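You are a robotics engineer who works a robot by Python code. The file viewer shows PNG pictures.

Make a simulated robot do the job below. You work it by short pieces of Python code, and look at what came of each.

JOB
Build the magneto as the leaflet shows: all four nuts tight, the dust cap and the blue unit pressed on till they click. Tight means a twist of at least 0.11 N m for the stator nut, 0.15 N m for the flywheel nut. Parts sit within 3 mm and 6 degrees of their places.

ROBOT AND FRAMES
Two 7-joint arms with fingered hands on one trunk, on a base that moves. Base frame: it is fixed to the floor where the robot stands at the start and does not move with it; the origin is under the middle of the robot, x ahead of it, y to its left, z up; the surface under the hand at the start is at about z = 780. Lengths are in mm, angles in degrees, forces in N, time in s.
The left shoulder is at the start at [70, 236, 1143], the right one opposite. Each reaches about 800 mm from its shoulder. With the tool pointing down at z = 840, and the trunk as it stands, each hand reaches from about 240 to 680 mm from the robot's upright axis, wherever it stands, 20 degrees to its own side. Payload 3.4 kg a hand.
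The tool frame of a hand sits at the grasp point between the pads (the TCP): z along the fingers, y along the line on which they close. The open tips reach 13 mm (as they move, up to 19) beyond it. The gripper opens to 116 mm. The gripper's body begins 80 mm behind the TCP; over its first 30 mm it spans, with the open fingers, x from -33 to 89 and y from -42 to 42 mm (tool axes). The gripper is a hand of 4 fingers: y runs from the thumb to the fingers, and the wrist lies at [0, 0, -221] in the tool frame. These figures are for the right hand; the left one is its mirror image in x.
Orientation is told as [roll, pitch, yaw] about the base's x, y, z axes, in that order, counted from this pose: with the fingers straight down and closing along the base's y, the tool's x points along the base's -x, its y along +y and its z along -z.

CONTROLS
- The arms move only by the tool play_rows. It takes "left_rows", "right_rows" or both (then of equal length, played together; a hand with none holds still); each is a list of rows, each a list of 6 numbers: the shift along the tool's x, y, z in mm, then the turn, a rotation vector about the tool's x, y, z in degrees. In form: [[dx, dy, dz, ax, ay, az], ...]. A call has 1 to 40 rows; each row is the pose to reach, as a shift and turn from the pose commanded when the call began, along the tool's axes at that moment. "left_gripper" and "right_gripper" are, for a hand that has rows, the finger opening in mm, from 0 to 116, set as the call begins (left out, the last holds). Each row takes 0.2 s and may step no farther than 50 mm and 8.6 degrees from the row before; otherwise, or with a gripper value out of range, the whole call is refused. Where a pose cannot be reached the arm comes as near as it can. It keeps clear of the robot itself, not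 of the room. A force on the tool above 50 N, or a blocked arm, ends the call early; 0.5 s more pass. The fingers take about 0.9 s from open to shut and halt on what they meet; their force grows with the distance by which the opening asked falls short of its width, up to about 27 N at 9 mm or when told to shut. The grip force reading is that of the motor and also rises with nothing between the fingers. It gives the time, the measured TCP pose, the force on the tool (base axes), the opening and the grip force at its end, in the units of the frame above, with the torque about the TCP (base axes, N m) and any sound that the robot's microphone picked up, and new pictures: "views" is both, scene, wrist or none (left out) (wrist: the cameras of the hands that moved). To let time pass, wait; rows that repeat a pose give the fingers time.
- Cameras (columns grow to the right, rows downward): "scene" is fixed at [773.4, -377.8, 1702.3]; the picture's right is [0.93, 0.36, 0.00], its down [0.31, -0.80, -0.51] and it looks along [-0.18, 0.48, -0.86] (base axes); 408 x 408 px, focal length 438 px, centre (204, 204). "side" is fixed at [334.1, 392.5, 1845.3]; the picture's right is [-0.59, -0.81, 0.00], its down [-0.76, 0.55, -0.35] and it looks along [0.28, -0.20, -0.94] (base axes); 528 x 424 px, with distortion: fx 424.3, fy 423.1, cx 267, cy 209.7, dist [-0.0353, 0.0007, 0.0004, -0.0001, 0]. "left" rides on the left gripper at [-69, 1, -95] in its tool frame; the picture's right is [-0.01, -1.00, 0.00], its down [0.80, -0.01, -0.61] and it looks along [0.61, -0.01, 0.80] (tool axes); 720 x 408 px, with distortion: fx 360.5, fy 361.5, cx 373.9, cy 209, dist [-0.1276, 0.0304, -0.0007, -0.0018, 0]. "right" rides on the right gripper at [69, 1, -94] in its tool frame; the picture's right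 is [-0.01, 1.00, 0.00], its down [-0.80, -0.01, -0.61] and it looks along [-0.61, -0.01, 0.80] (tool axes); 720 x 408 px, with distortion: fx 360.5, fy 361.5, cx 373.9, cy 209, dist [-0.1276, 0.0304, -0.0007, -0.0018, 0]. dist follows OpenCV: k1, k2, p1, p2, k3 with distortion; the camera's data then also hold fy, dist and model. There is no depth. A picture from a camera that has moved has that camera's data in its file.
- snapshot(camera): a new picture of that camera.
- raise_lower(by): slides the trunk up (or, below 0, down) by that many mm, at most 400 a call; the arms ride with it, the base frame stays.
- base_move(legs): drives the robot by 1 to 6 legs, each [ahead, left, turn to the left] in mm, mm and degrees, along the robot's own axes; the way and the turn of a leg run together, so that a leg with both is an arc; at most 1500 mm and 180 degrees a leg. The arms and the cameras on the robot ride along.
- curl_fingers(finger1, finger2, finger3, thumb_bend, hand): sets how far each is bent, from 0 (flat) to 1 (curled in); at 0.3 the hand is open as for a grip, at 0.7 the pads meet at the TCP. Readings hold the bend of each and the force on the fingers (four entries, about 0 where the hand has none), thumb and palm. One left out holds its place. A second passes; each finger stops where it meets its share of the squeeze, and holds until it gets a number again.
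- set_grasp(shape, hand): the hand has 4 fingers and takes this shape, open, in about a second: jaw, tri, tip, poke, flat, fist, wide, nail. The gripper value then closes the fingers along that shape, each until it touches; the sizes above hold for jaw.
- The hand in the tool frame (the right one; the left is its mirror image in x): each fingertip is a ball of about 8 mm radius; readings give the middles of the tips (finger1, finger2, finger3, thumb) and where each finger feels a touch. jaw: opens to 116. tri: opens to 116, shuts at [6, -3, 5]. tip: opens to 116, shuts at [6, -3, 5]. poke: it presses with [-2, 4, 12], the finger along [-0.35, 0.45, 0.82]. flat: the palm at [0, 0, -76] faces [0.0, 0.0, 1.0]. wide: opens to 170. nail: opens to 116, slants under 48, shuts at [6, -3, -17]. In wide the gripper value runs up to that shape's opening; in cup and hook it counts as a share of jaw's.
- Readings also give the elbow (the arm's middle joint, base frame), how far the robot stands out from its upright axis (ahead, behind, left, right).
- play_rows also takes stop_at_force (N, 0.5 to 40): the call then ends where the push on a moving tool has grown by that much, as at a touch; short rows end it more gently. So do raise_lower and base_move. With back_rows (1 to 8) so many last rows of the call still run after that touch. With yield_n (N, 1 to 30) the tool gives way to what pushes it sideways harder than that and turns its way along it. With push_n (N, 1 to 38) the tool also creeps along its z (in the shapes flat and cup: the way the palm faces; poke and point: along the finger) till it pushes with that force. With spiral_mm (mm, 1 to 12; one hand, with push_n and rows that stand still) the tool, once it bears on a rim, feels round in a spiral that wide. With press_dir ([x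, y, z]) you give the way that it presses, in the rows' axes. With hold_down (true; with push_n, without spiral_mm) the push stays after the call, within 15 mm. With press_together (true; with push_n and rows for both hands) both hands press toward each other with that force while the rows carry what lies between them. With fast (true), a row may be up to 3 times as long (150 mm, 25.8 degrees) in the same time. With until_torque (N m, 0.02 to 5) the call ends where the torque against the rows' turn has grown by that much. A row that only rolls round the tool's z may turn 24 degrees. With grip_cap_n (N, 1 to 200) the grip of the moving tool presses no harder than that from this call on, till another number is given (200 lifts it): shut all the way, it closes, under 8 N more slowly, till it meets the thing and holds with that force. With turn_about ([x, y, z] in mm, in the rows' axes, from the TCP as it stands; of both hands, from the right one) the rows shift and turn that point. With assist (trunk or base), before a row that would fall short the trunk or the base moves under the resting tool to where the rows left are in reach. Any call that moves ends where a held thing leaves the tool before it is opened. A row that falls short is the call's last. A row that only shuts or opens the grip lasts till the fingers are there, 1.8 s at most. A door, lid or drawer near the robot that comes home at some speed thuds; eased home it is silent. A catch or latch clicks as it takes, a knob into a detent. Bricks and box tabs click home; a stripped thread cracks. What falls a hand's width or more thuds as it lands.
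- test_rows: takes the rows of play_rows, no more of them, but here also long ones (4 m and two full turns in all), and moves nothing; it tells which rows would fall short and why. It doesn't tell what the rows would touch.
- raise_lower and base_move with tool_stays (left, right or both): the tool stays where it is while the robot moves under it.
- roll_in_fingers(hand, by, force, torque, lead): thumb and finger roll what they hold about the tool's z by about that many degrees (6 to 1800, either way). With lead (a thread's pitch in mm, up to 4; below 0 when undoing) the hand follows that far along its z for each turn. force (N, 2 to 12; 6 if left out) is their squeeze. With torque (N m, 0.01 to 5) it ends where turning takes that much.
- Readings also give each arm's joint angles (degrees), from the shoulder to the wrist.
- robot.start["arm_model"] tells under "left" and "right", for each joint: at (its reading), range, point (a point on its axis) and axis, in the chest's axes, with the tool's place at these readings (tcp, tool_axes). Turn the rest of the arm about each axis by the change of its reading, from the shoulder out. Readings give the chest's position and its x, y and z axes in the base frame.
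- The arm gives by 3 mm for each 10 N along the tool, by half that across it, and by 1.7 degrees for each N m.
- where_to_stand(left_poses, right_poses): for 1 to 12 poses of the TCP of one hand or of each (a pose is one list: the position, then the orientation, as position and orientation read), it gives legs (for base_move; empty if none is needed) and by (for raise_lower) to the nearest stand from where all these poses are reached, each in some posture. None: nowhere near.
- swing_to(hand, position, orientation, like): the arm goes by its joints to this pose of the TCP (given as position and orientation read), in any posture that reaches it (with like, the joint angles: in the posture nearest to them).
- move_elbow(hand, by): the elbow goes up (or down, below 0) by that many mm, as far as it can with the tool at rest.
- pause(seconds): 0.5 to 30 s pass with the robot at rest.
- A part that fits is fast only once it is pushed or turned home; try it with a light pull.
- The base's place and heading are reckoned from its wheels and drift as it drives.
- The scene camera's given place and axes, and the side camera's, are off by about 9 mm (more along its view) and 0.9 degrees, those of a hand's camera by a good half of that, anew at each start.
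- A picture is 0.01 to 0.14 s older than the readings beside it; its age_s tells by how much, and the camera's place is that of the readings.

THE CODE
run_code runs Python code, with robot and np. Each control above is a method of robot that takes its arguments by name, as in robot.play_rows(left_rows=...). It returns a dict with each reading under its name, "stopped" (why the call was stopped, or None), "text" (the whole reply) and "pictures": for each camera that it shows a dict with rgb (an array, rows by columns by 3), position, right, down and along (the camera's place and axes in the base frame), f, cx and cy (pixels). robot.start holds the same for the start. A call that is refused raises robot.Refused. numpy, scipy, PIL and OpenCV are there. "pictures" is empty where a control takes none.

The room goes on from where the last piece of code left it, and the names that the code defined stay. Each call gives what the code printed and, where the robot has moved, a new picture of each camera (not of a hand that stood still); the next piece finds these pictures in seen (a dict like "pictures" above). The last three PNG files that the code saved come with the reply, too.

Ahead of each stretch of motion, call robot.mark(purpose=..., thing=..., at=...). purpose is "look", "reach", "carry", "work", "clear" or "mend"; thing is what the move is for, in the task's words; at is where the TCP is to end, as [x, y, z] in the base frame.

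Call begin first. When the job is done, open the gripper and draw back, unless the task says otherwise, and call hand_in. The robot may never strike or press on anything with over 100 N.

Request:
begin()

```text
The code runs in /workdir/runs/start0.
clock: 0.0
left_position: [361.0, 297.4, 1072.0]
left_orientation: [0.0, 0.0, -0.1]
left_ft_force: [0.1, 0.1, 0.0]
left_moment: [-0.01, 0.0, 0.01]
left_finger_gap: 116.1
left_grasp_force: 0.1
left_shape: jaw
left_bend: [0.3, 0.3, 0.3, 0.3]
left_finger forces: [0.1, 0.1, 0.0, 0.0, 0.0, 0.0]
left_fingertips: [[-19.0, 66.3, 5.1], [19.3, 65.7, 4.9], [19.0, -65.9, 5.7], [-18.8, -66.7, 4.3]]
left_joint angles: [89.1, 74.2, -59.1, 122.1, 106.8, -115.2, 141.5]
left_elbow: [167.2, 494.3, 1155.9]
right_position: [403.0, -80.9, 1075.2]
right_orientation: [-0.1, 0.0, 0.0]
right_ft_force: [0.1, 0.3, 1.0]
right_moment: [-0.02, 0.01, 0.01]
right_finger_gap: 116.1
right_grasp_force: 0.1
right_shape: jaw
right_bend: [0.3, 0.3, 0.3, 0.3]
right_finger forces: [0.0, 0.0, 0.0, 0.0, 0.0, 0.0]
right_fingertips: [[18.4, 66.5, 4.9], [-19.6, 66.8, 4.1], [-18.6, -66.0, 4.9], [20.0, -66.3, 5.3]]
right_joint angles: [91.9, 28.6, -64.1, 105.5, 99.3, -115.2, -10.7]
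right_elbow: [323.4, -344.9, 1164.4]
trunk travel left (down, up): [-650.0, 290.0]
robot x, y, heading: [0.6, -2.1, -0.2]
stands out: [457.0, 263.0, 564.0, 412.0]
chest position: [2.2, 0.7, 1143.4]
chest axes: [[1.0, 0.0, -0.0025], [0.0, 1.0, -0.0008], [0.0025, 0.0008, 1.0]]
at 0 s; pictures: scene, right, left, side
```

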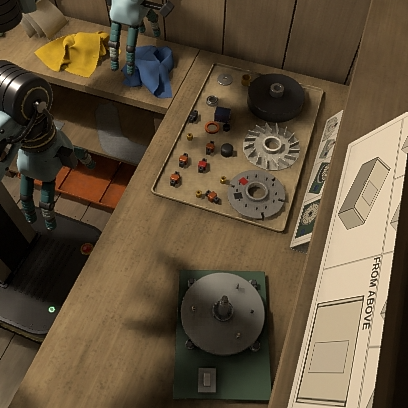

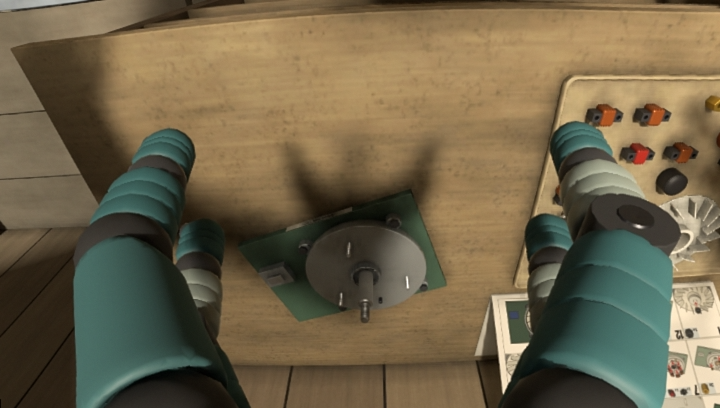

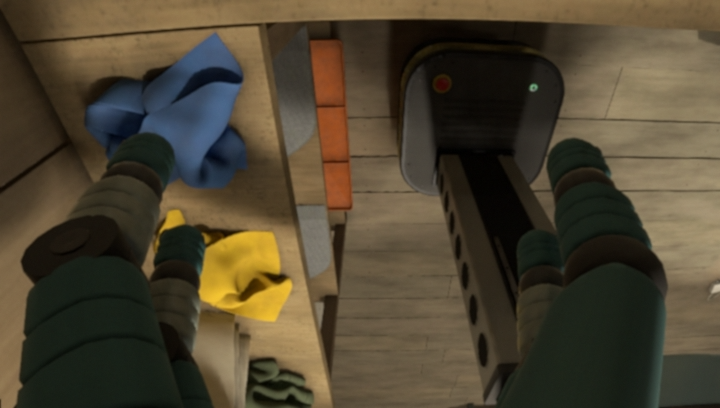

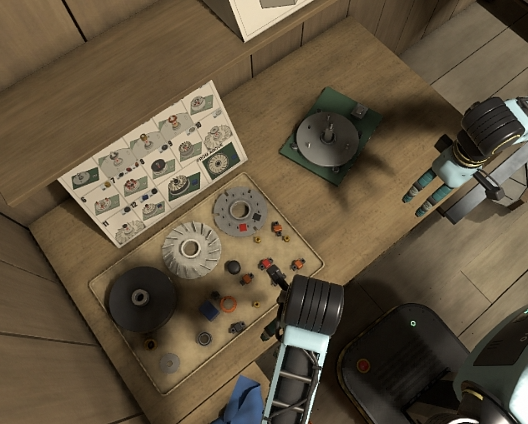

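```python
import numpy as np, cv2, os
from PIL import Image
print(os.getcwd(), os.listdir('.'))
S=robot.start
print(S.keys())
for k,v in S['pictures'].items():
    print(k,{a:(b if a!='rgb' else b.shape) for a,b in v.items()})
print(S['arm_model'])
def save(img,name,scale=1,box=None):
    a=np.asarray(img)
    if box is not None:
        a=a[box[1]:box[3],box[0]:box[2]]
    if scale!=1:
        a=cv2.resize(a,None,fx=scale,fy=scale,interpolation=cv2.INTER_CUBIC)
    Image.fromarray(a.astype(np.uint8)).save(name)
save(S['pictures']['side']['rgb'],'a.png',5,(40,60,280,270))
save(S['pictures']['side']['rgb'],'b.png',5,(70,160,340,410))
save(S['pictures']['scene']['rgb'],'c.png',3)
```

```text
/workdir/runs/start0 ['now.json', '.link', '.new', '.mark', '.shown', 'printed.txt', 'pics']
dict_keys(['stopped', 'text', 'clock', 'left_position', 'left_orientation', 'left_ft_force', 'left_moment', 'left_finger_gap', 'left_grasp_force', 'left_shape', 'left_bend', 'left_finger forces', 'left_fingertips', 'left_joint angles', 'left_elbow', 'right_position', 'right_orientation', 'right_ft_force', 'right_moment', 'right_finger_gap', 'right_grasp_force', 'right_shape', 'right_bend', 'right_finger forces', 'right_fingertips', 'right_joint angles', 'right_elbow', 'trunk travel left (down, up)', 'robot x, y, heading', 'stands out', 'chest position', 'chest axes', 'pictures', 'arm_model'])
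scene {'position': array([ 773.4, -377.8, 1702.3]), 'right': array([0.933 , 0.3598, 0.    ]), 'down': array([ 0.3087, -0.8005, -0.5137]), 'along': array([-0.1848,  0.4793, -0.858 ]), 'f': 438.1, 'cx': 204.0, 'cy': 204.0, 'age_s': 0.098, 'rgb': (408, 408, 3)}
right {'position': array([ 334.1,  -79.3, 1170. ]), 'right': array([9.e-03, 1.e+00, 8.e-04]), 'down': array([ 0.7953, -0.0077,  0.6062]), 'along': array([ 0.6061, -0.0047, -0.7953]), 'f': 360.5, 'cx': 373.9, 'cy': 209.0, 'fy': 361.5, 'dist': array([-0.1276,  0.0304, -0.0007, -0.0018,  0.    ]), 'model': 'radial', 'age_s': 0.018, 'rgb': (408, 720, 3)}
left {'position': array([ 432. ,  298.8, 1165.2]), 'right': array([ 7.7e-03, -1.0e+00, -3.0e-04]), 'down': array([-0.794 , -0.0063,  0.6079]), 'along': array([-0.6079, -0.0045, -0.794 ]), 'f': 360.5, 'cx': 373.9, 'cy': 209.0, 'fy': 361.5, 'dist': array([-0.1276,  0.0304, -0.0007, -0.0018,  0.    ]), 'model': 'radial', 'age_s': 0.025, 'rgb': (408, 720, 3)}
side {'position': array([ 334.1,  392.5, 1845.3]), 'right': array([-0.5879, -0.809 ,  0.    ]), 'down': array([-0.7592,  0.5517, -0.3453]), 'along': array([ 0.2793, -0.203 , -0.9385]), 'f': 424.3, 'cx': 267.0, 'cy': 209.7, 'fy': 423.1, 'dist': array([-0.0353,  0.0007,  0.0004, -0.0001,  0.    ]), 'model': 'radial', 'age_s': 0.085, 'rgb': (424, 528, 3)}
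{'left': {'at': [89.12, 74.2, -59.15, 122.07, 106.75, -115.16, 141.5], 'range': [[-66.0, 170.0], [-23.0, 147.0], [-147.0, 147.0], [2.0, 144.0], [-164.0, 164.0], [-115.0, 115.0], [-172.0, 172.0]], 'point': [[67.2, 168.2, 0.4], [67.2, 235.1, 0.5], [89.5, 314.1, 0.2], [165.5, 491.6, 14.1], [239.3, 442.5, 63.1], [355.1, 296.1, 151.2], [355.3, 296.2, 96.2]], 'axis': [[0.0, -1.0, -0.0008], [0.0129, -0.0008, 0.9999], [-0.2723, -0.9622, 0.0027], [0.4823, -0.1389, -0.8649], [-0.561, 0.7093, -0.4268], [-0.7833, -0.6217, -0.0037], [-0.004, -0.0009, 1.0]], 'slides': [False, False, False, False, False, False, False], 'tcp': [356.0, 296.3, -70.2], 'tool_axes': [[-1.0, 0.001, -0.004], [0.001, 1.0, 0.0009], [0.004, 0.0009, -1.0]]}, 'right': {'at': [91.86, 28.64, -64.06, 105.49, 99.33, -115.2, -10.69], 'range': [[-66.0, 170.0], [-23.0, 147.0], [-147.0, 147.0], [2.0, 144.0], [-164.0, 164.0], [-115.0, 115.0], [-172.0, 172.0]], 'point': [[67.2, -170.2, 0.1], [67.2, -237.1, 0.1], [139.2, -276.4, 2.5], [319.0, -345.6, 21.3], [362.6, -266.5, 67.2], [396.9, -83.2, 155.6], [397.1, -83.1, 100.6]], 'axis': [[0.0, -1.0, -0.0008], [0.0349, 0.0008, -0.9994], [0.8771, -0.4794, 0.0303], [-0.241, -0.3847, 0.8911], [0.1662, 0.8882, 0.4284], [0.9826, -0.1857, 0.0037], [0.0041, 0.0021, -1.0]], 'slides': [False, False, False, False, False, False, False], 'tcp': [397.8, -82.7, -65.8], 'tool_axes': [[-1.0, 0.0002, -0.0041], [0.0001, 1.0, 0.0021], [0.0041, 0.0021, -1.0]]}}
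at 0 s; pictures: a.png, b.png, c.png
```

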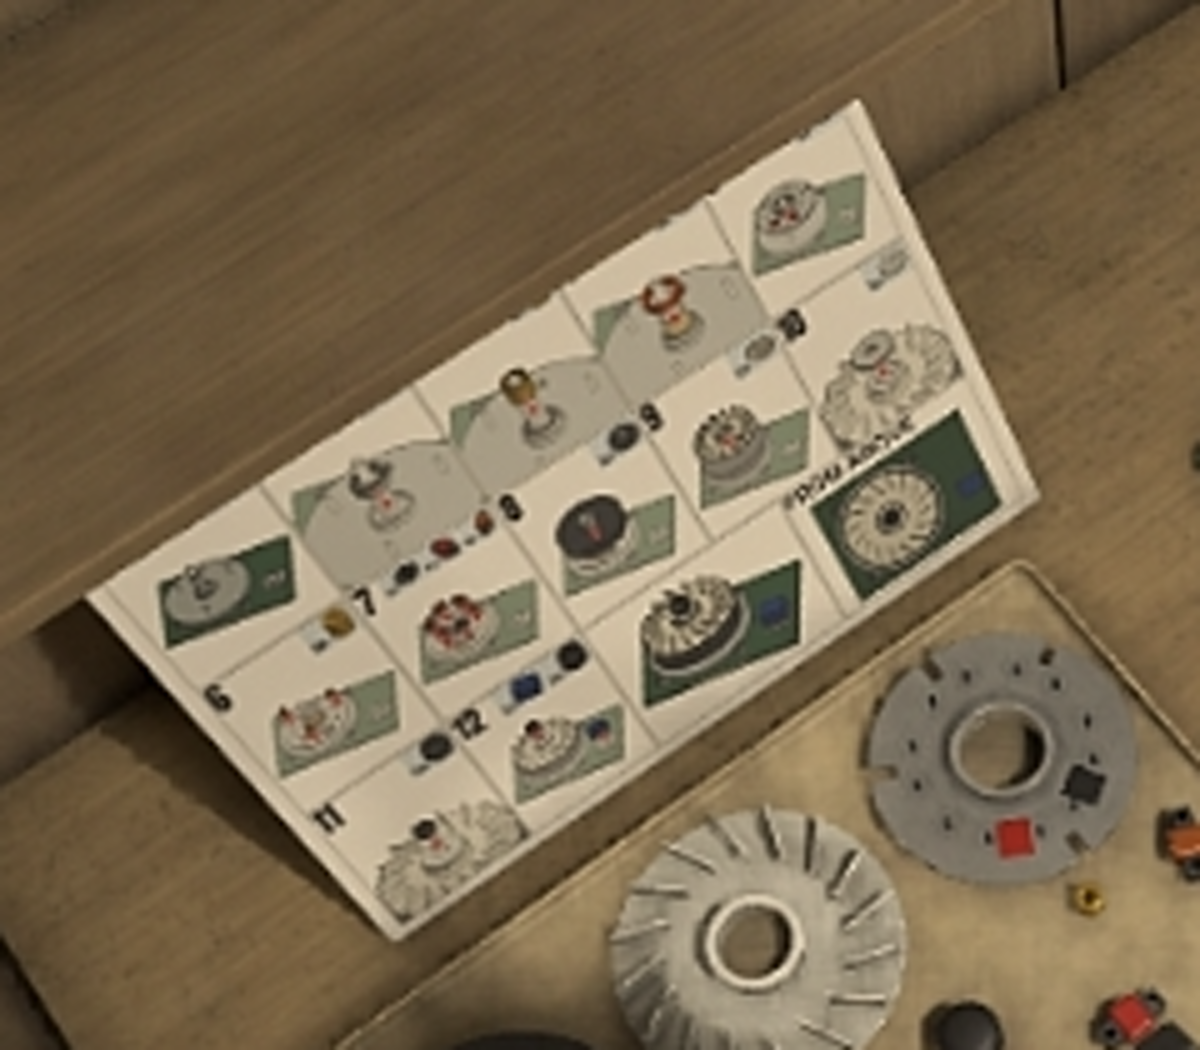

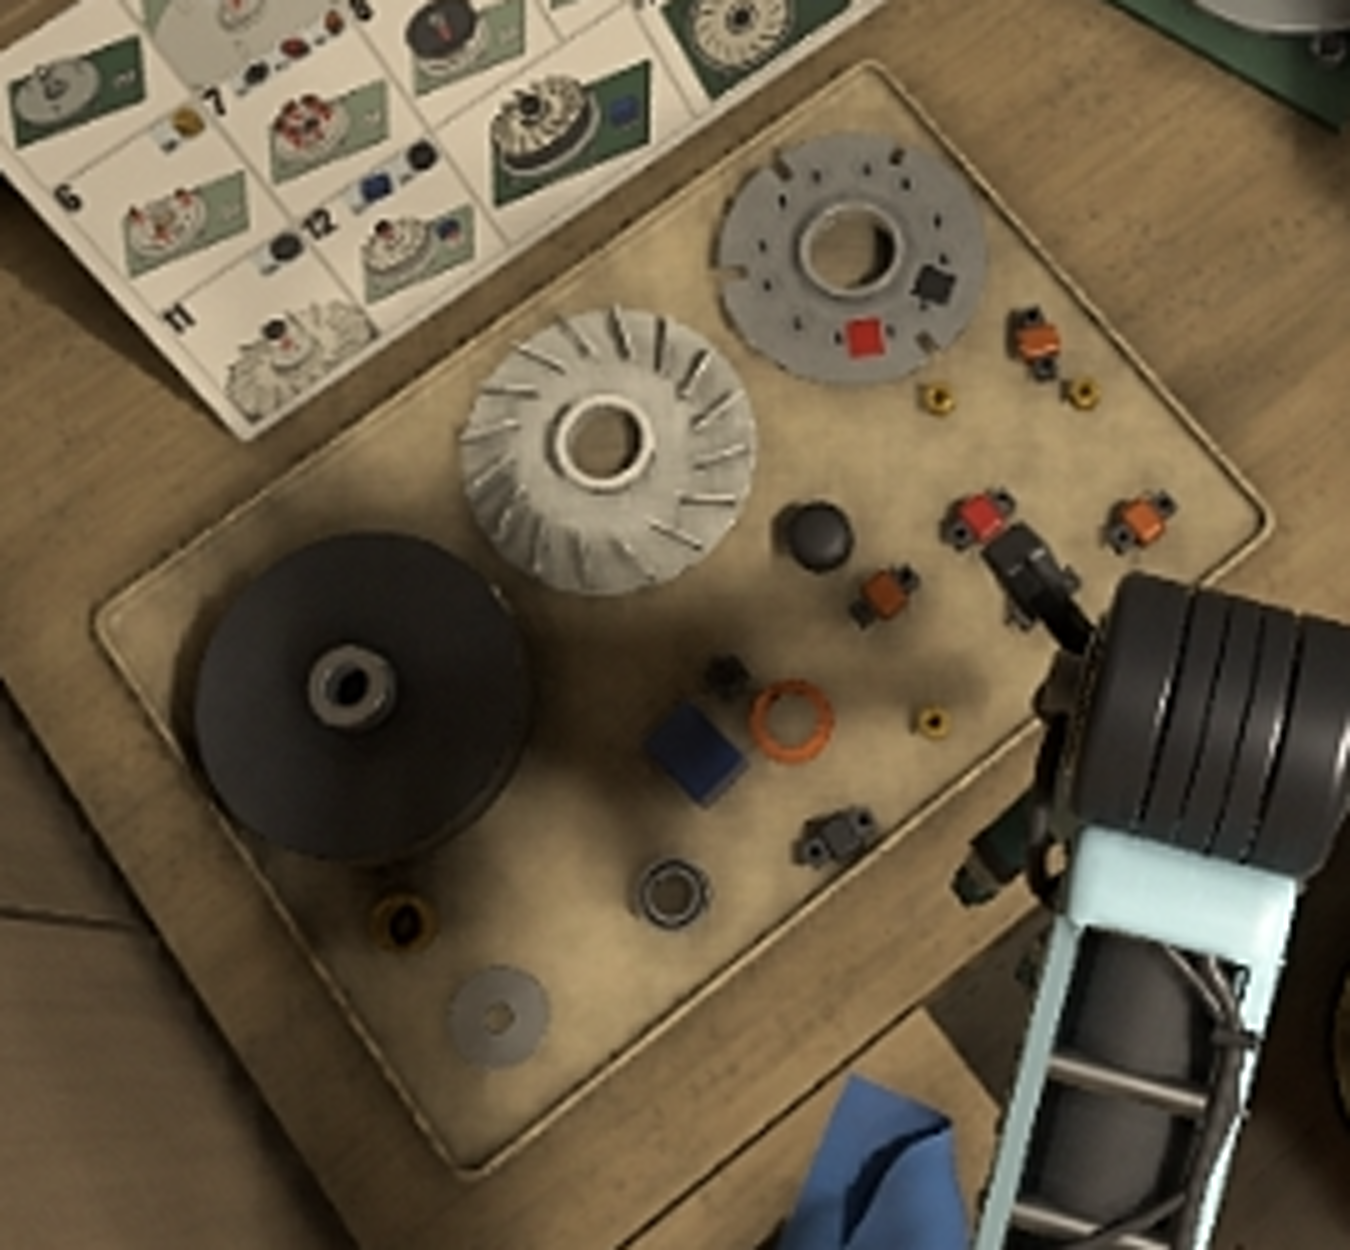

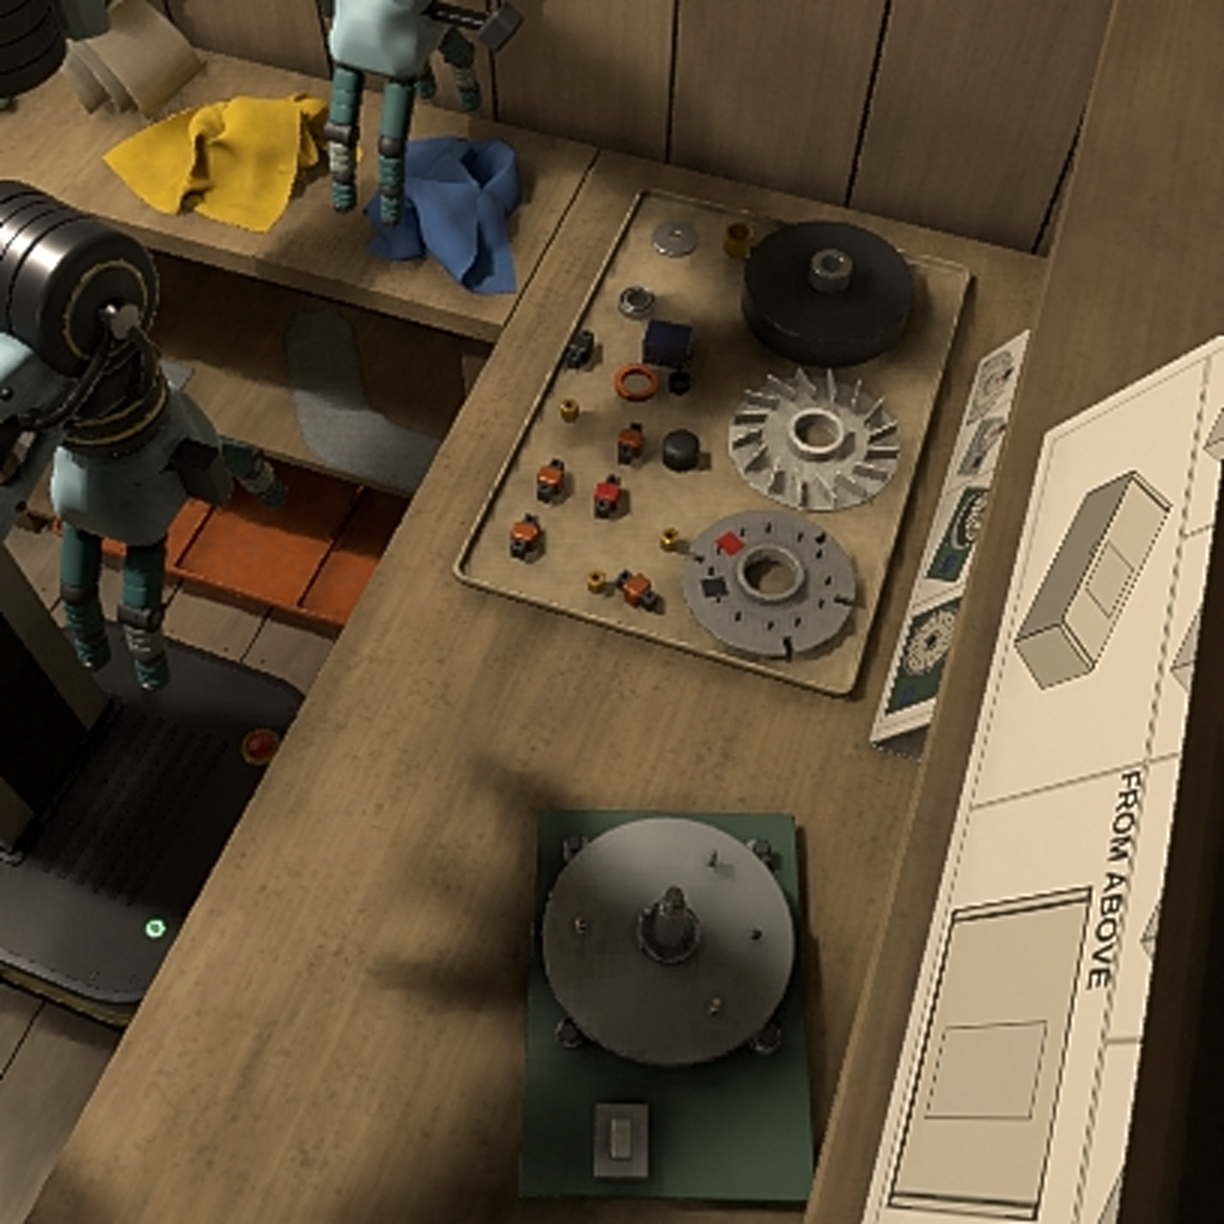

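```python
from scipy.spatial.transform import Rotation as Rot
from scipy.optimize import least_squares
np.set_printoptions(precision=2,suppress=True,linewidth=160)
def Kof(c):
    return np.array([[c['f'],0,c['cx']],[0,c.get('fy',c['f']),c['cy']],[0,0,1.]])
def Dof(c): return np.asarray(c.get('dist',np.zeros(5)),float)
def Rc(c): return np.array([c['right'],c['down'],c['along']]).T
def ray(c,uv):
    p=cv2.undistortPointsIter(np.array([[uv]],float),Kof(c),Dof(c),None,None,(cv2.TERM_CRITERIA_COUNT|cv2.TERM_CRITERIA_EPS,50,1e-9))[0,0]
    d=Rc(c)@np.array([p[0],p[1],1.]); return np.asarray(c['position'],float),d/np.linalg.norm(d)
def onz(c,uv,z):
    o,d=ray(c,uv); return o+d*(z-o[2])/d[2]
def proj(c,P):
    P=np.atleast_2d(np.asarray(P,float))
    q=(P-c['position'])@Rc(c)
    x=q[:,0]/q[:,2]; y=q[:,1]/q[:,2]; k1,k2,p1,p2,k3=Dof(c)
    r2=x*x+y*y; f=1+k1*r2+k2*r2*r2+k3*r2**3
    xd=x*f+2*p1*x*y+p2*(r2+2*x*x); yd=y*f+p1*(r2+2*y*y)+2*p2*x*y
    return np.c_[c['f']*xd+c['cx'],c.get('fy',c['f'])*yd+c['cy']]
def tri(obs):
    A=np.zeros((3,3));b=np.zeros(3);R=[]
    for c,uv in obs:
        o,d=ray(c,uv);M=np.eye(3)-np.outer(d,d);A+=M;b+=M@o;R.append((o,M))
    p=np.linalg.solve(A,b)
    return p,np.array([np.linalg.norm(M@(p-o)) for o,M in R])
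P0=S['pictures']; sc=P0['scene']; sd=P0['side']; r0=P0['right']
def u(x,y,s,ox=0,oy=0): return (ox+(x+.5)/s-.5, oy+(y+.5)/s-.5)
for n,a,b in [('washer',(675,238),(498,1017)),('bearing',(637,298),(672,893)),('seal',(636,380),(792,720)),('stator',(771,570),(851,249)),('fan',(817,432),(603,443)),('fly',(830,264),(351,686)),('cam',(738,233),(405,922)),('nut1',(569,407),(932,720)),('nut2',(669,537),(937,397)),('nut3',(596,579),(1082,392)),('cap',(681,447),(820,536)),('blue',(668,335),(694,752)),('trayc',(457,574),(1270,520)),('trayc2',(848,692),(868,62)),('trayc3',(641,192),(468,1175)),('trayc4',(970,270),(97,625)),('leafBR',(872,741),None)]:
    if b is None: continue
    print(n,*tri([(sc,u(*a,3)),(sd,u(*b,5,70,160))]))
print('leaf br',tri([(sc,u(872,741,3)),(sd,u(1040,495,5,40,60))]))
print('leaf bl',tri([(sc,u(985,355,3)),(sd,u(397,940,5,40,60))]))
save(sd['rgb'],'a.png',8,(270,75,390,195))
save(r0['rgb'],'b.png',5,(225,180,465,340))
save(r0['rgb'],'c.png',4,(470,60,720,408))
```

```text
washer [473.22 580.14 763.38] [2.33 2.33]
bearing [470.6  479.08 774.99] [2.75 2.75]
seal [505.34 384.84 772.44] [3.09 3.09]
stator [687.29 220.16 789.68] [4.35 4.35]
fan [679.53 384.05 776.15] [3.87 3.87]
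fly [637.   549.   814.25] [2.93 2.93]
cam [534.38 590.77 781.21] [1.98 1.98]
nut1 [462.75 328.22 779.08] [3.97 3.97]
nut2 [596.08 228.56 778.4 ] [5.23 5.23]
nut3 [553.81 165.93 779.62] [4.93 4.93]
cap [572.19 320.86 780.02] [3.48 3.48]
blue [518.34 432.73 789.  ] [2.65 2.65]
trayc [443.23 128.93 778.56] [4.37 4.37]
trayc2 [778.82 145.3  769.98] [5.64 5.64]
trayc3 [419.96 627.97 766.15] [3.38 3.38]
trayc4 [759.26 649.62 757.31] [1.77 1.77]
leaf br (array([807.56, 111.07, 767.77]), array([4.86, 4.86]))
leaf bl (array([797.49, 536.86, 765.2 ]), array([1.17, 1.17]))
at 0 s; pictures: a.png, b.png, c.png
```

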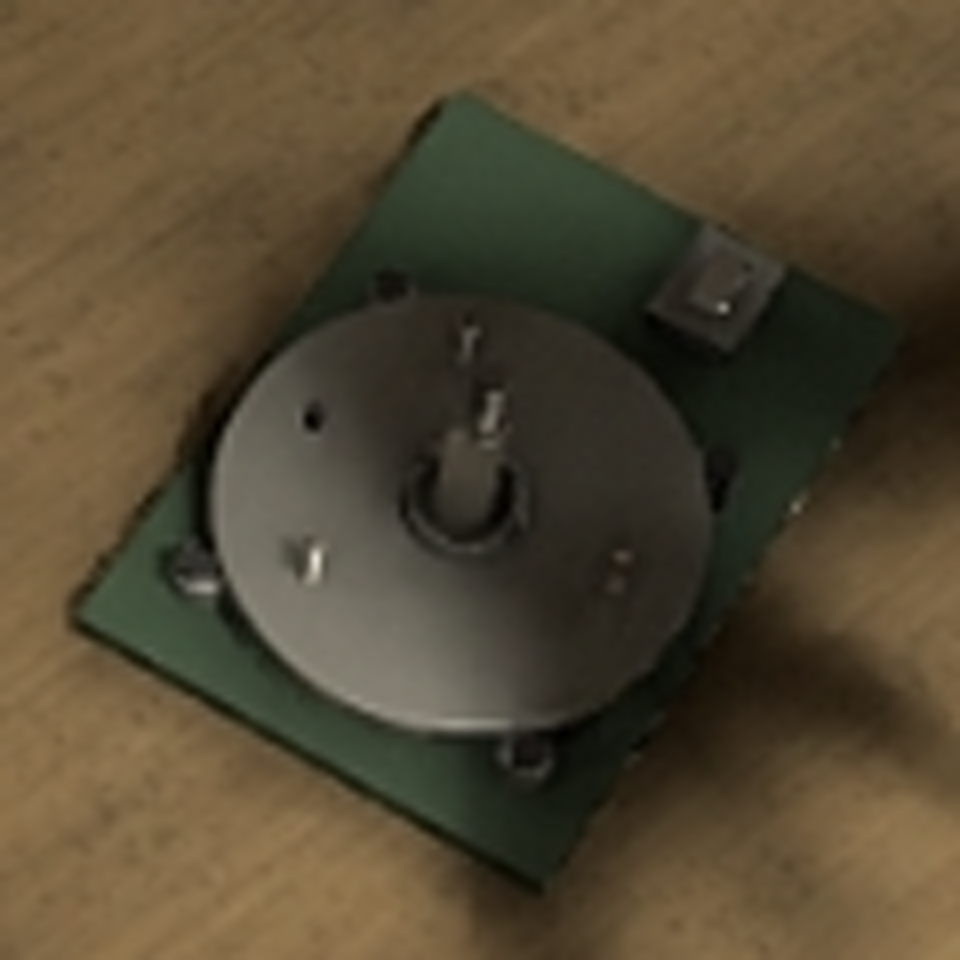

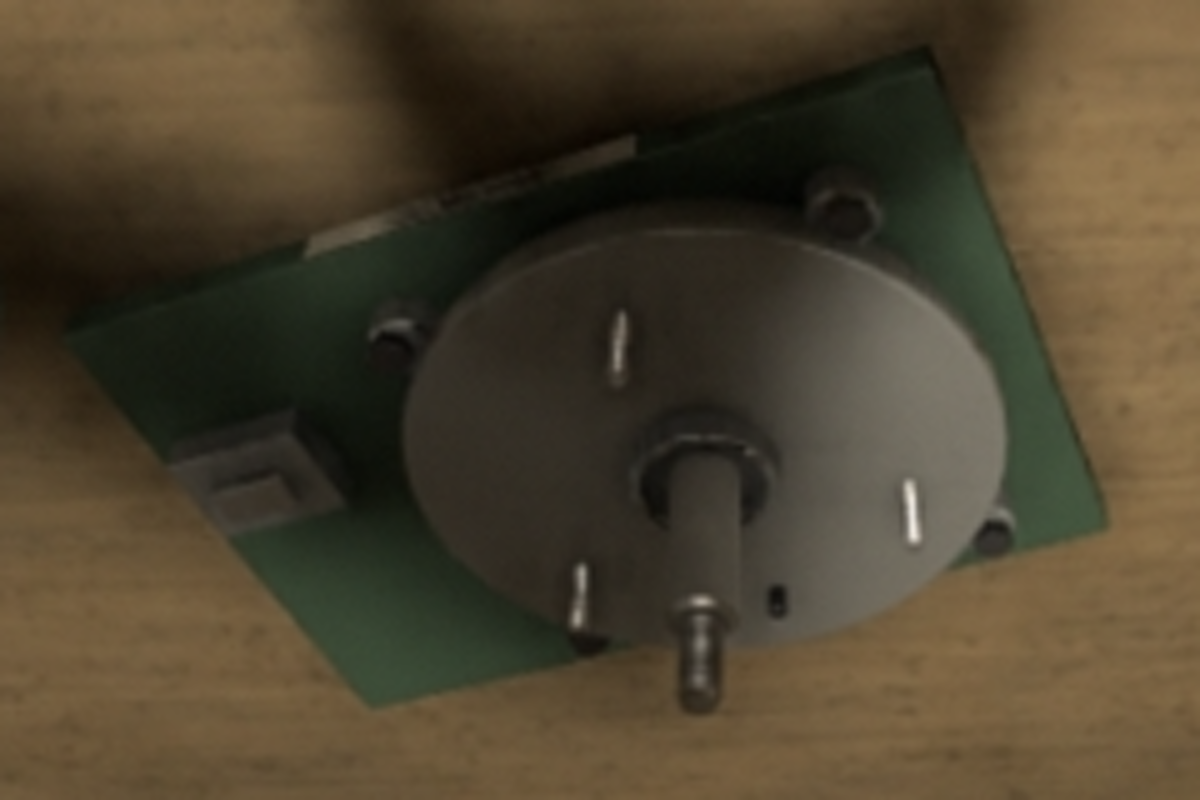

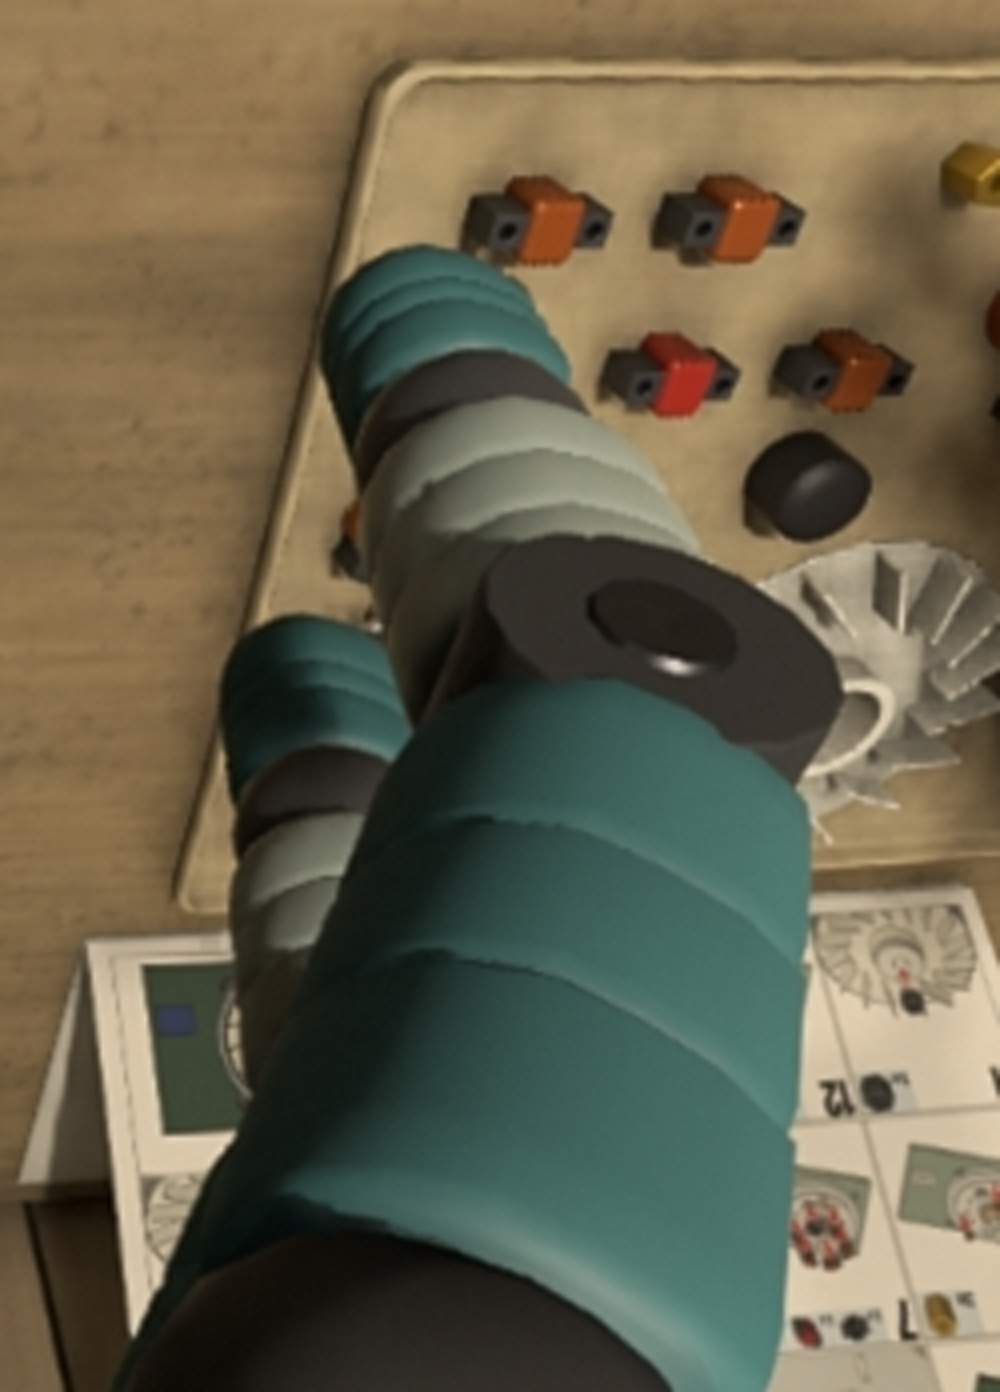

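```python
l0=P0['left']
def gam(a,g=0.6): return (255*(np.asarray(a)/255.)**g).astype(np.uint8)
save(gam(r0['rgb']),'a.png',2)
save(gam(l0['rgb']),'b.png',2)
save(gam(sd['rgb']),'c.png',2.5)
for uv in [(20,48),(200,22),(400,10),(700,3),(300,365),(450,361)]: print('r',uv,onz(r0,uv,775))
for uv in [(30,40),(270,23),(500,22),(715,30),(270,30),(330,400)]: print('l',uv,onz(l0,uv,775))
for uv in [(405,60),(480,42),(560,65),(402,180),(440,155),(515,155)]: print('base',uv,onz(l0,uv,200),onz(l0,uv,300))
```

```text
r (20, 48) [ 404.24 -477.53  775.  ]
r (200, 22) [ 391.59 -258.58  775.  ]
r (400, 10) [386.52 -53.14 775.  ]
r (700, 3) [366.64 265.63 775.  ]
r (300, 365) [1053.4  -243.61  775.  ]
r (450, 361) [1041.15   76.5   775.  ]
l (30, 40) [362.95 675.18 775.  ]
l (270, 23) [367.93 402.96 775.  ]
l (500, 22) [372.01 170.42 775.  ]
l (715, 30) [380.35 -73.8  775.  ]
l (270, 30) [361.16 403.89 775.  ]
l (330, 400) [-454.42  398.89  775.  ]
base (405, 60) [181.49 215.69 200.  ] [207.45 224.3  300.  ]
base (480, 42) [232.78  24.87 200.  ] [253.42  53.25 300.  ]
base (560, 65) [ 184.65 -205.93  200.  ] [ 210.28 -153.64  300.  ]
base (402, 180) [-190.38  204.78  200.  ] [-125.9   214.52  300.  ]
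base (440, 155) [-98.81  93.43 200.  ] [-43.81 114.71 300.  ]
base (515, 155) [ -94.02 -141.65  200.  ] [-39.52 -96.02 300.  ]
at 0 s; pictures: a.png, b.png, c.png
```

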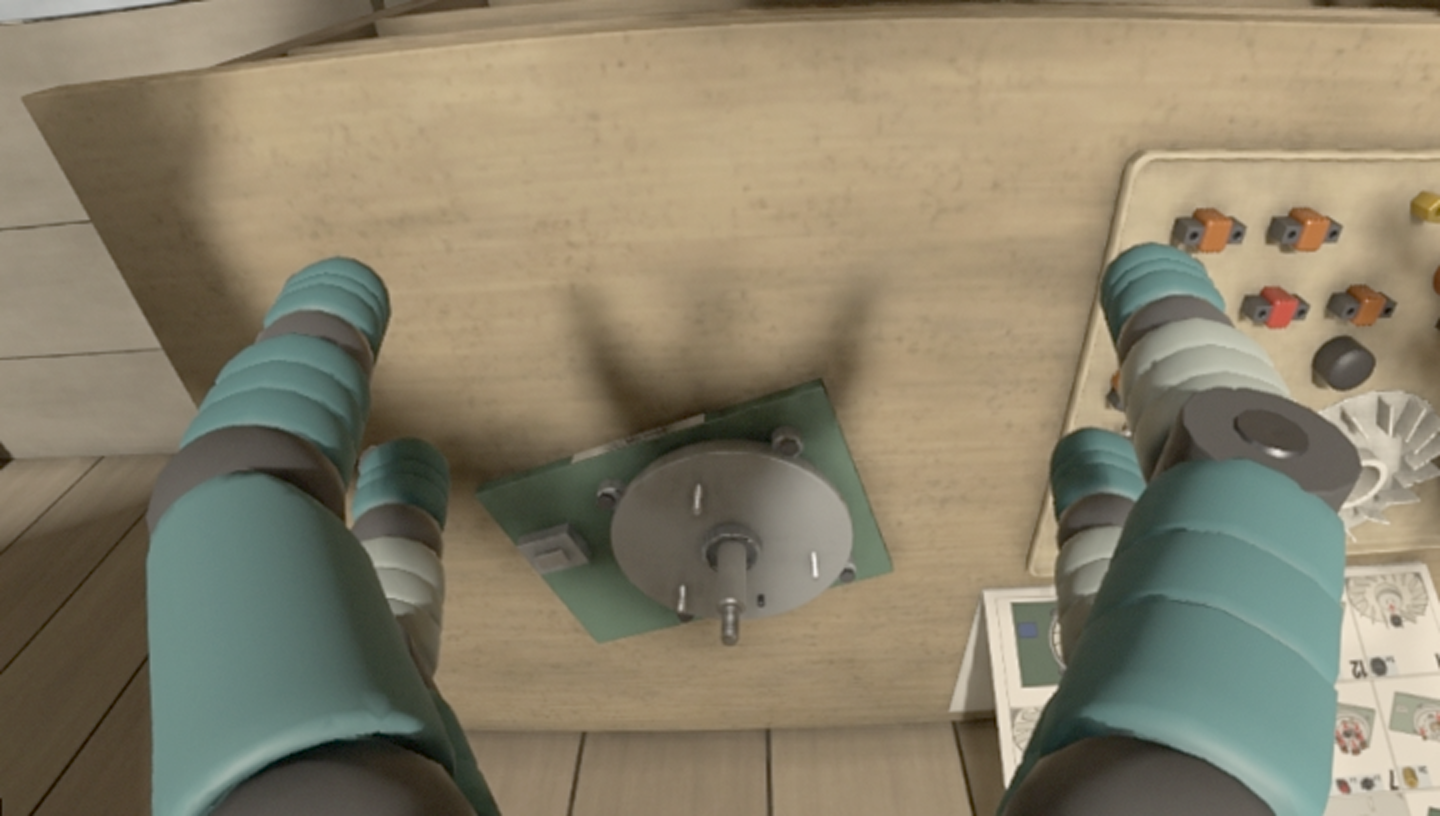

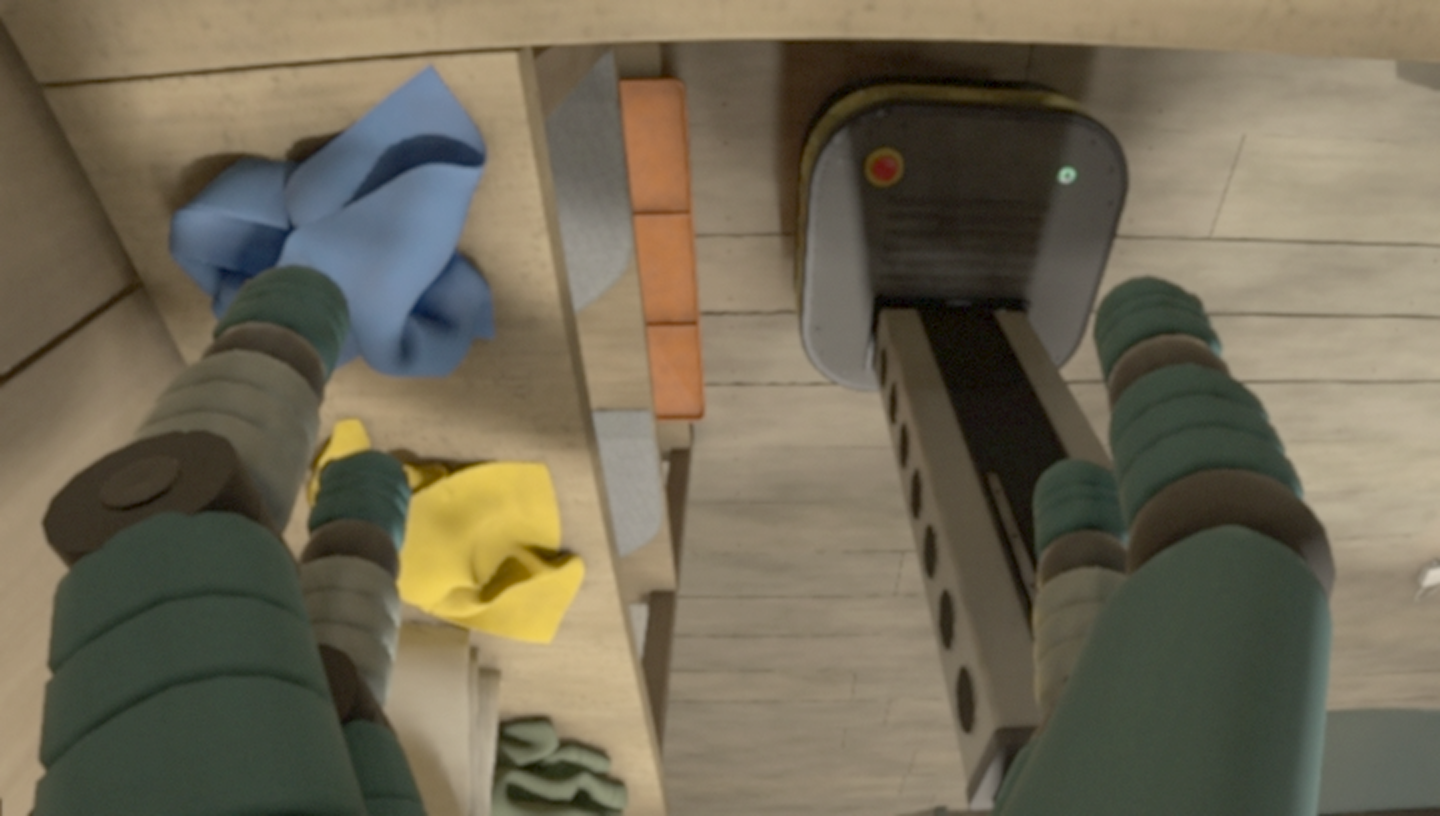

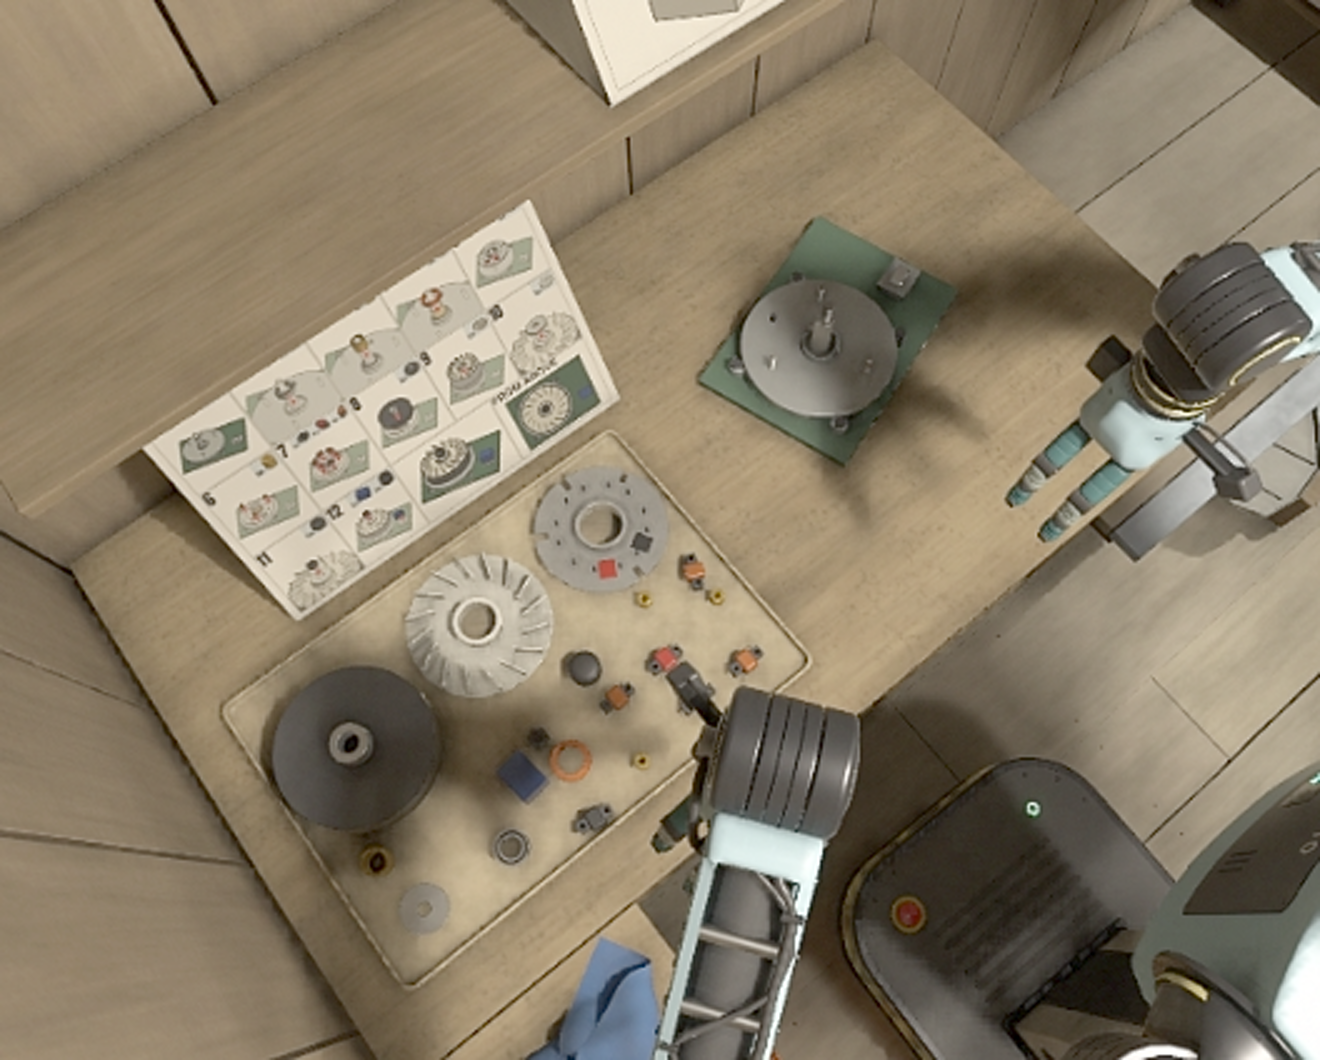

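```python
def ur(x,y): return u(x,y,5,225,180)
def us(x,y): return u(x,y,8,270,75)
def uc(x,y): return u(x,y,3)
F={'shaft top':[(sc,uc(675,893)),(sd,us(492,400)),(r0,ur(698,700))],
'studA(front) top':[(sc,uc(577,922)),(sd,us(622,558)),(r0,ur(617,382))],
'studB(left) top':[(sc,uc(713,853)),(sd,us(315,543)),(r0,ur(913,543))],
'studC(right) top':[(sc,uc(716,1003)),(sd,us(470,325)),(r0,ur(578,625))],
'pin':[(sc,uc(756,933)),(sd,us(314,412)),(r0,ur(778,610))],
'c1':[(sc,uc(538,813)),(sd,us(540,880)),(r0,ur(930,68))],
'c2':[(sc,uc(796,815)),(sd,us(80,612)),(r0,ur(1107,525))],
'c3':[(sc,uc(812,1196)),(sd,us(457,90)),(r0,ur(372,708))],
'c4':[(sc,uc(521,1194)),(sd,us(905,322)),(r0,ur(68,340))],
'sock':[(sc,uc(620,1138)),(sd,us(725,283)),(r0,ur(255,503))]}
for k,v in F.items(): print(k,*tri(v))
save(gam(r0['rgb'],0.5),'a.png',4,(60,0,400,50))
save(gam(r0['rgb'],0.5),'b.png',4,(380,0,720,50))
L=[[470,479,790,0,0,180],[534,590,800,0,0,180],[637,549,830,0,0,180],[687,220,800,0,0,180],[680,-100,900,0,0,180],[725,-140,850,0,0,180]]
for poses in [L,L[:4],L[3:],L[:2]+L[4:5]]:
    try: print(robot.where_to_stand(left_poses=poses))
    except Exception as e: print(e)
print(robot.where_to_stand(right_poses=[[725,-140,850,0,0,0],[680,-100,930,0,0,0],[687,220,800,0,0,0]]))
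```

```text
shaft top [713.78 -95.89 890.39] [8.84 7.52 7.41]
studA(front) top [ 657.88 -118.79  835.  ] [11.66  6.65  6.63]
studB(left) top [725.54 -38.72 831.88] [10.05  5.54  6.46]
studC(right) top [ 761.57 -135.99  831.98] [10.52  5.91  6.47]
pin [771.59 -76.78 818.32] [11.06  6.19  6.89]
c1 [593.35 -38.69 788.4 ] [11.86  5.98  6.86]
c2 [769.68  27.83 788.66] [9.31 4.38 6.63]
c3 [ 859.13 -217.87  792.61] [12.47  7.39  6.64]
c4 [ 685.63 -284.74  791.64] [11.73  5.52  6.65]
sock [ 731.94 -232.78  810.13] [11.2   5.83  7.45]
{'stopped': None, 'text': 'legs: [[75.0, 75.0, 0.0], [0.0, 0.0, -60.0]]\nby: -100.0', 'legs': [[75.0, 75.0, 0.0], [0.0, 0.0, -60.0]], 'by': -100.0, 'pictures': {}}
{'stopped': None, 'text': 'legs: [[75.0, 75.0, 0.0], [0.0, 0.0, -30.0]]\nby: 0.0', 'legs': [[75.0, 75.0, 0.0], [0.0, 0.0, -30.0]], 'by': 0.0, 'pictures': {}}
{'stopped': None, 'text': 'legs: [[75.0, 0.0, 0.0], [0.0, 0.0, -60.0]]\nby: 0.0', 'legs': [[75.0, 0.0, 0.0], [0.0, 0.0, -60.0]], 'by': 0.0, 'pictures': {}}
{'stopped': None, 'text': 'legs: [[75.0, 75.0, 0.0], [0.0, 0.0, -30.0]]\nby: 0.0', 'legs': [[75.0, 75.0, 0.0], [0.0, 0.0, -30.0]], 'by': 0.0, 'pictures': {}}
{'stopped': None, 'text': 'legs: [[75.0, 75.0, 0.0], [0.0, 0.0, 60.0]]\nby: 0.0', 'legs': [[75.0, 75.0, 0.0], [0.0, 0.0, 60.0]], 'by': 0.0, 'pictures': {}}
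at 0 s; pictures: scene, side, a.png, b.png
```

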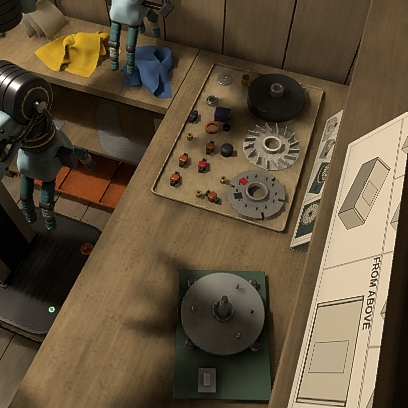

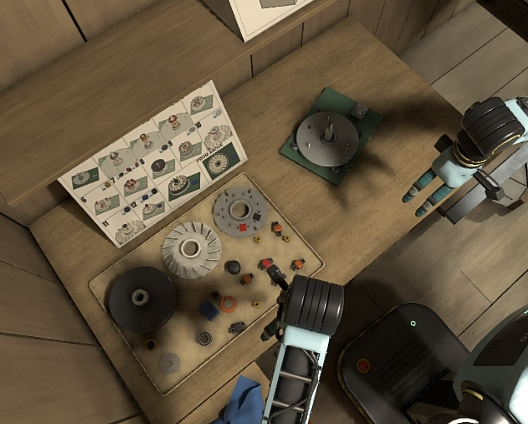

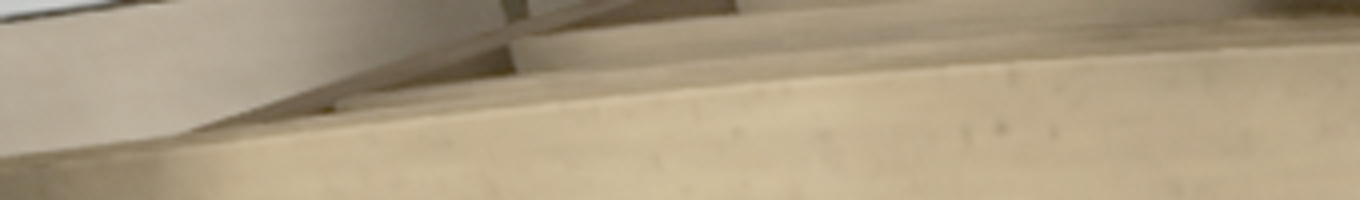

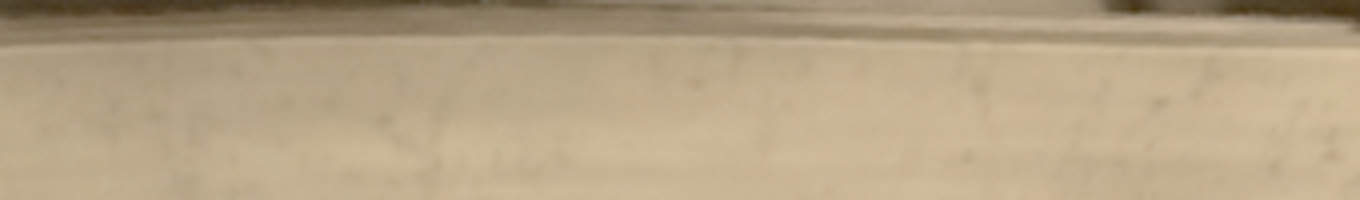

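```python
def ul(x,y): return u(x,y,2)
def us2(x,y): return u(x,y,2.5)
print('red',*tri([(l0,ul(884,167)),(sd,us2(908,914)),(sc,uc(260,747))]))
print('green',*tri([(l0,ul(1067,175)),(sd,us2(1033,808)),(sc,uc(155,928))]))
zb=tri([(l0,ul(1067,175)),(sd,us2(1033,808)),(sc,uc(155,928))])[0][2]
for p in [(900,100),(1000,101),(1060,110),(1110,135),(1128,185),(1110,265),(1085,340),(850,115),(815,150),(803,220),(803,330),(825,375),(865,388)]: print(p,onz(l0,ul(*p),zb))
for p in [(880,85),(1000,86),(810,135),(797,230),(797,300)]: print('bumper',p,onz(l0,ul(*p),zb-120))
# bin
print('bin',*tri([(l0,ul(690,212)),(sc,uc(302,610))]))
print('bin',*tri([(l0,ul(697,323)),(sc,uc(168,570))]))
# shelf edge
def plane(c,a,b):
    o,d1=ray(c,a);_,d2=ray(c,b);n=np.cross(d1,d2);return n/np.linalg.norm(n),o
n1,o1=plane(sc,uc(808,1220),uc(1110,5)); n2,o2=plane(sd,us2(25,512),us2(860,3))
for y in (-200,200,600):
    print('shelf',np.linalg.solve(np.array([n1,n2,[0,1,0]]),np.array([n1@o1,n2@o2,y])))
print('corner',onz(sd,us2(75,570),775),onz(sc,uc(1045,256),775),onz(sd,us2(355,1030),775),onz(sc,uc(600,150),775),onz(sd,us2(872,40),775))
print('leaf top',*tri([(sd,us2(528,200)),(r0,(475,356))]))
```

```text
red [124.58 113.89 222.  ] [4.89 3.38 7.88]
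green [ 128.18 -132.37  232.95] [2.73 5.1  7.68]
(900, 100) [218.08 107.9  232.95]
(1000, 101) [221.78 -19.59 232.95]
(1060, 110) [ 214.52 -100.31  232.95]
(1110, 135) [ 186.49 -175.89  232.95]
(1128, 185) [ 120.92 -220.66  232.95]
(1110, 265) [   1.67 -229.41  232.95]
(1085, 340) [-125.26 -226.93  232.95]
(850, 115) [197.92 169.13 232.95]
(815, 150) [152.65 210.81 232.95]
(803, 220) [ 57.1  221.75 232.95]
(803, 330) [-115.21  213.11  232.95]
(825, 375) [-195.59  174.49  232.95]
(865, 388) [-219.65  109.11  232.95]
bumper (880, 85) [210.1  113.71 112.95]
bumper (1000, 86) [215.27 -56.74 112.95]
bumper (810, 135) [138.29 207.87 112.95]
bumper (797, 230) [ -7.56 220.32 112.95]
bumper (797, 300) [-129.09  214.84  112.95]
bin [-10.72 389.69  41.89] [2.95 2.95]
bin [-235.9   386.82   22.84] [9.02 9.02]
shelf [ 816.43 -200.   1175.25]
shelf [ 802.55  200.   1183.59]
shelf [ 788.67  600.   1191.92]
corner [984.4  704.82 775.  ] [822.47 674.1  775.  ] [419.77 687.61 775.  ] [358.7  660.04 775.  ] [1044.39 -453.19  775.  ]
leaf top [1032.59   95.96  807.33] [42.9 42.9]
at 0 s; pictures: none, as the robot has not moved
```

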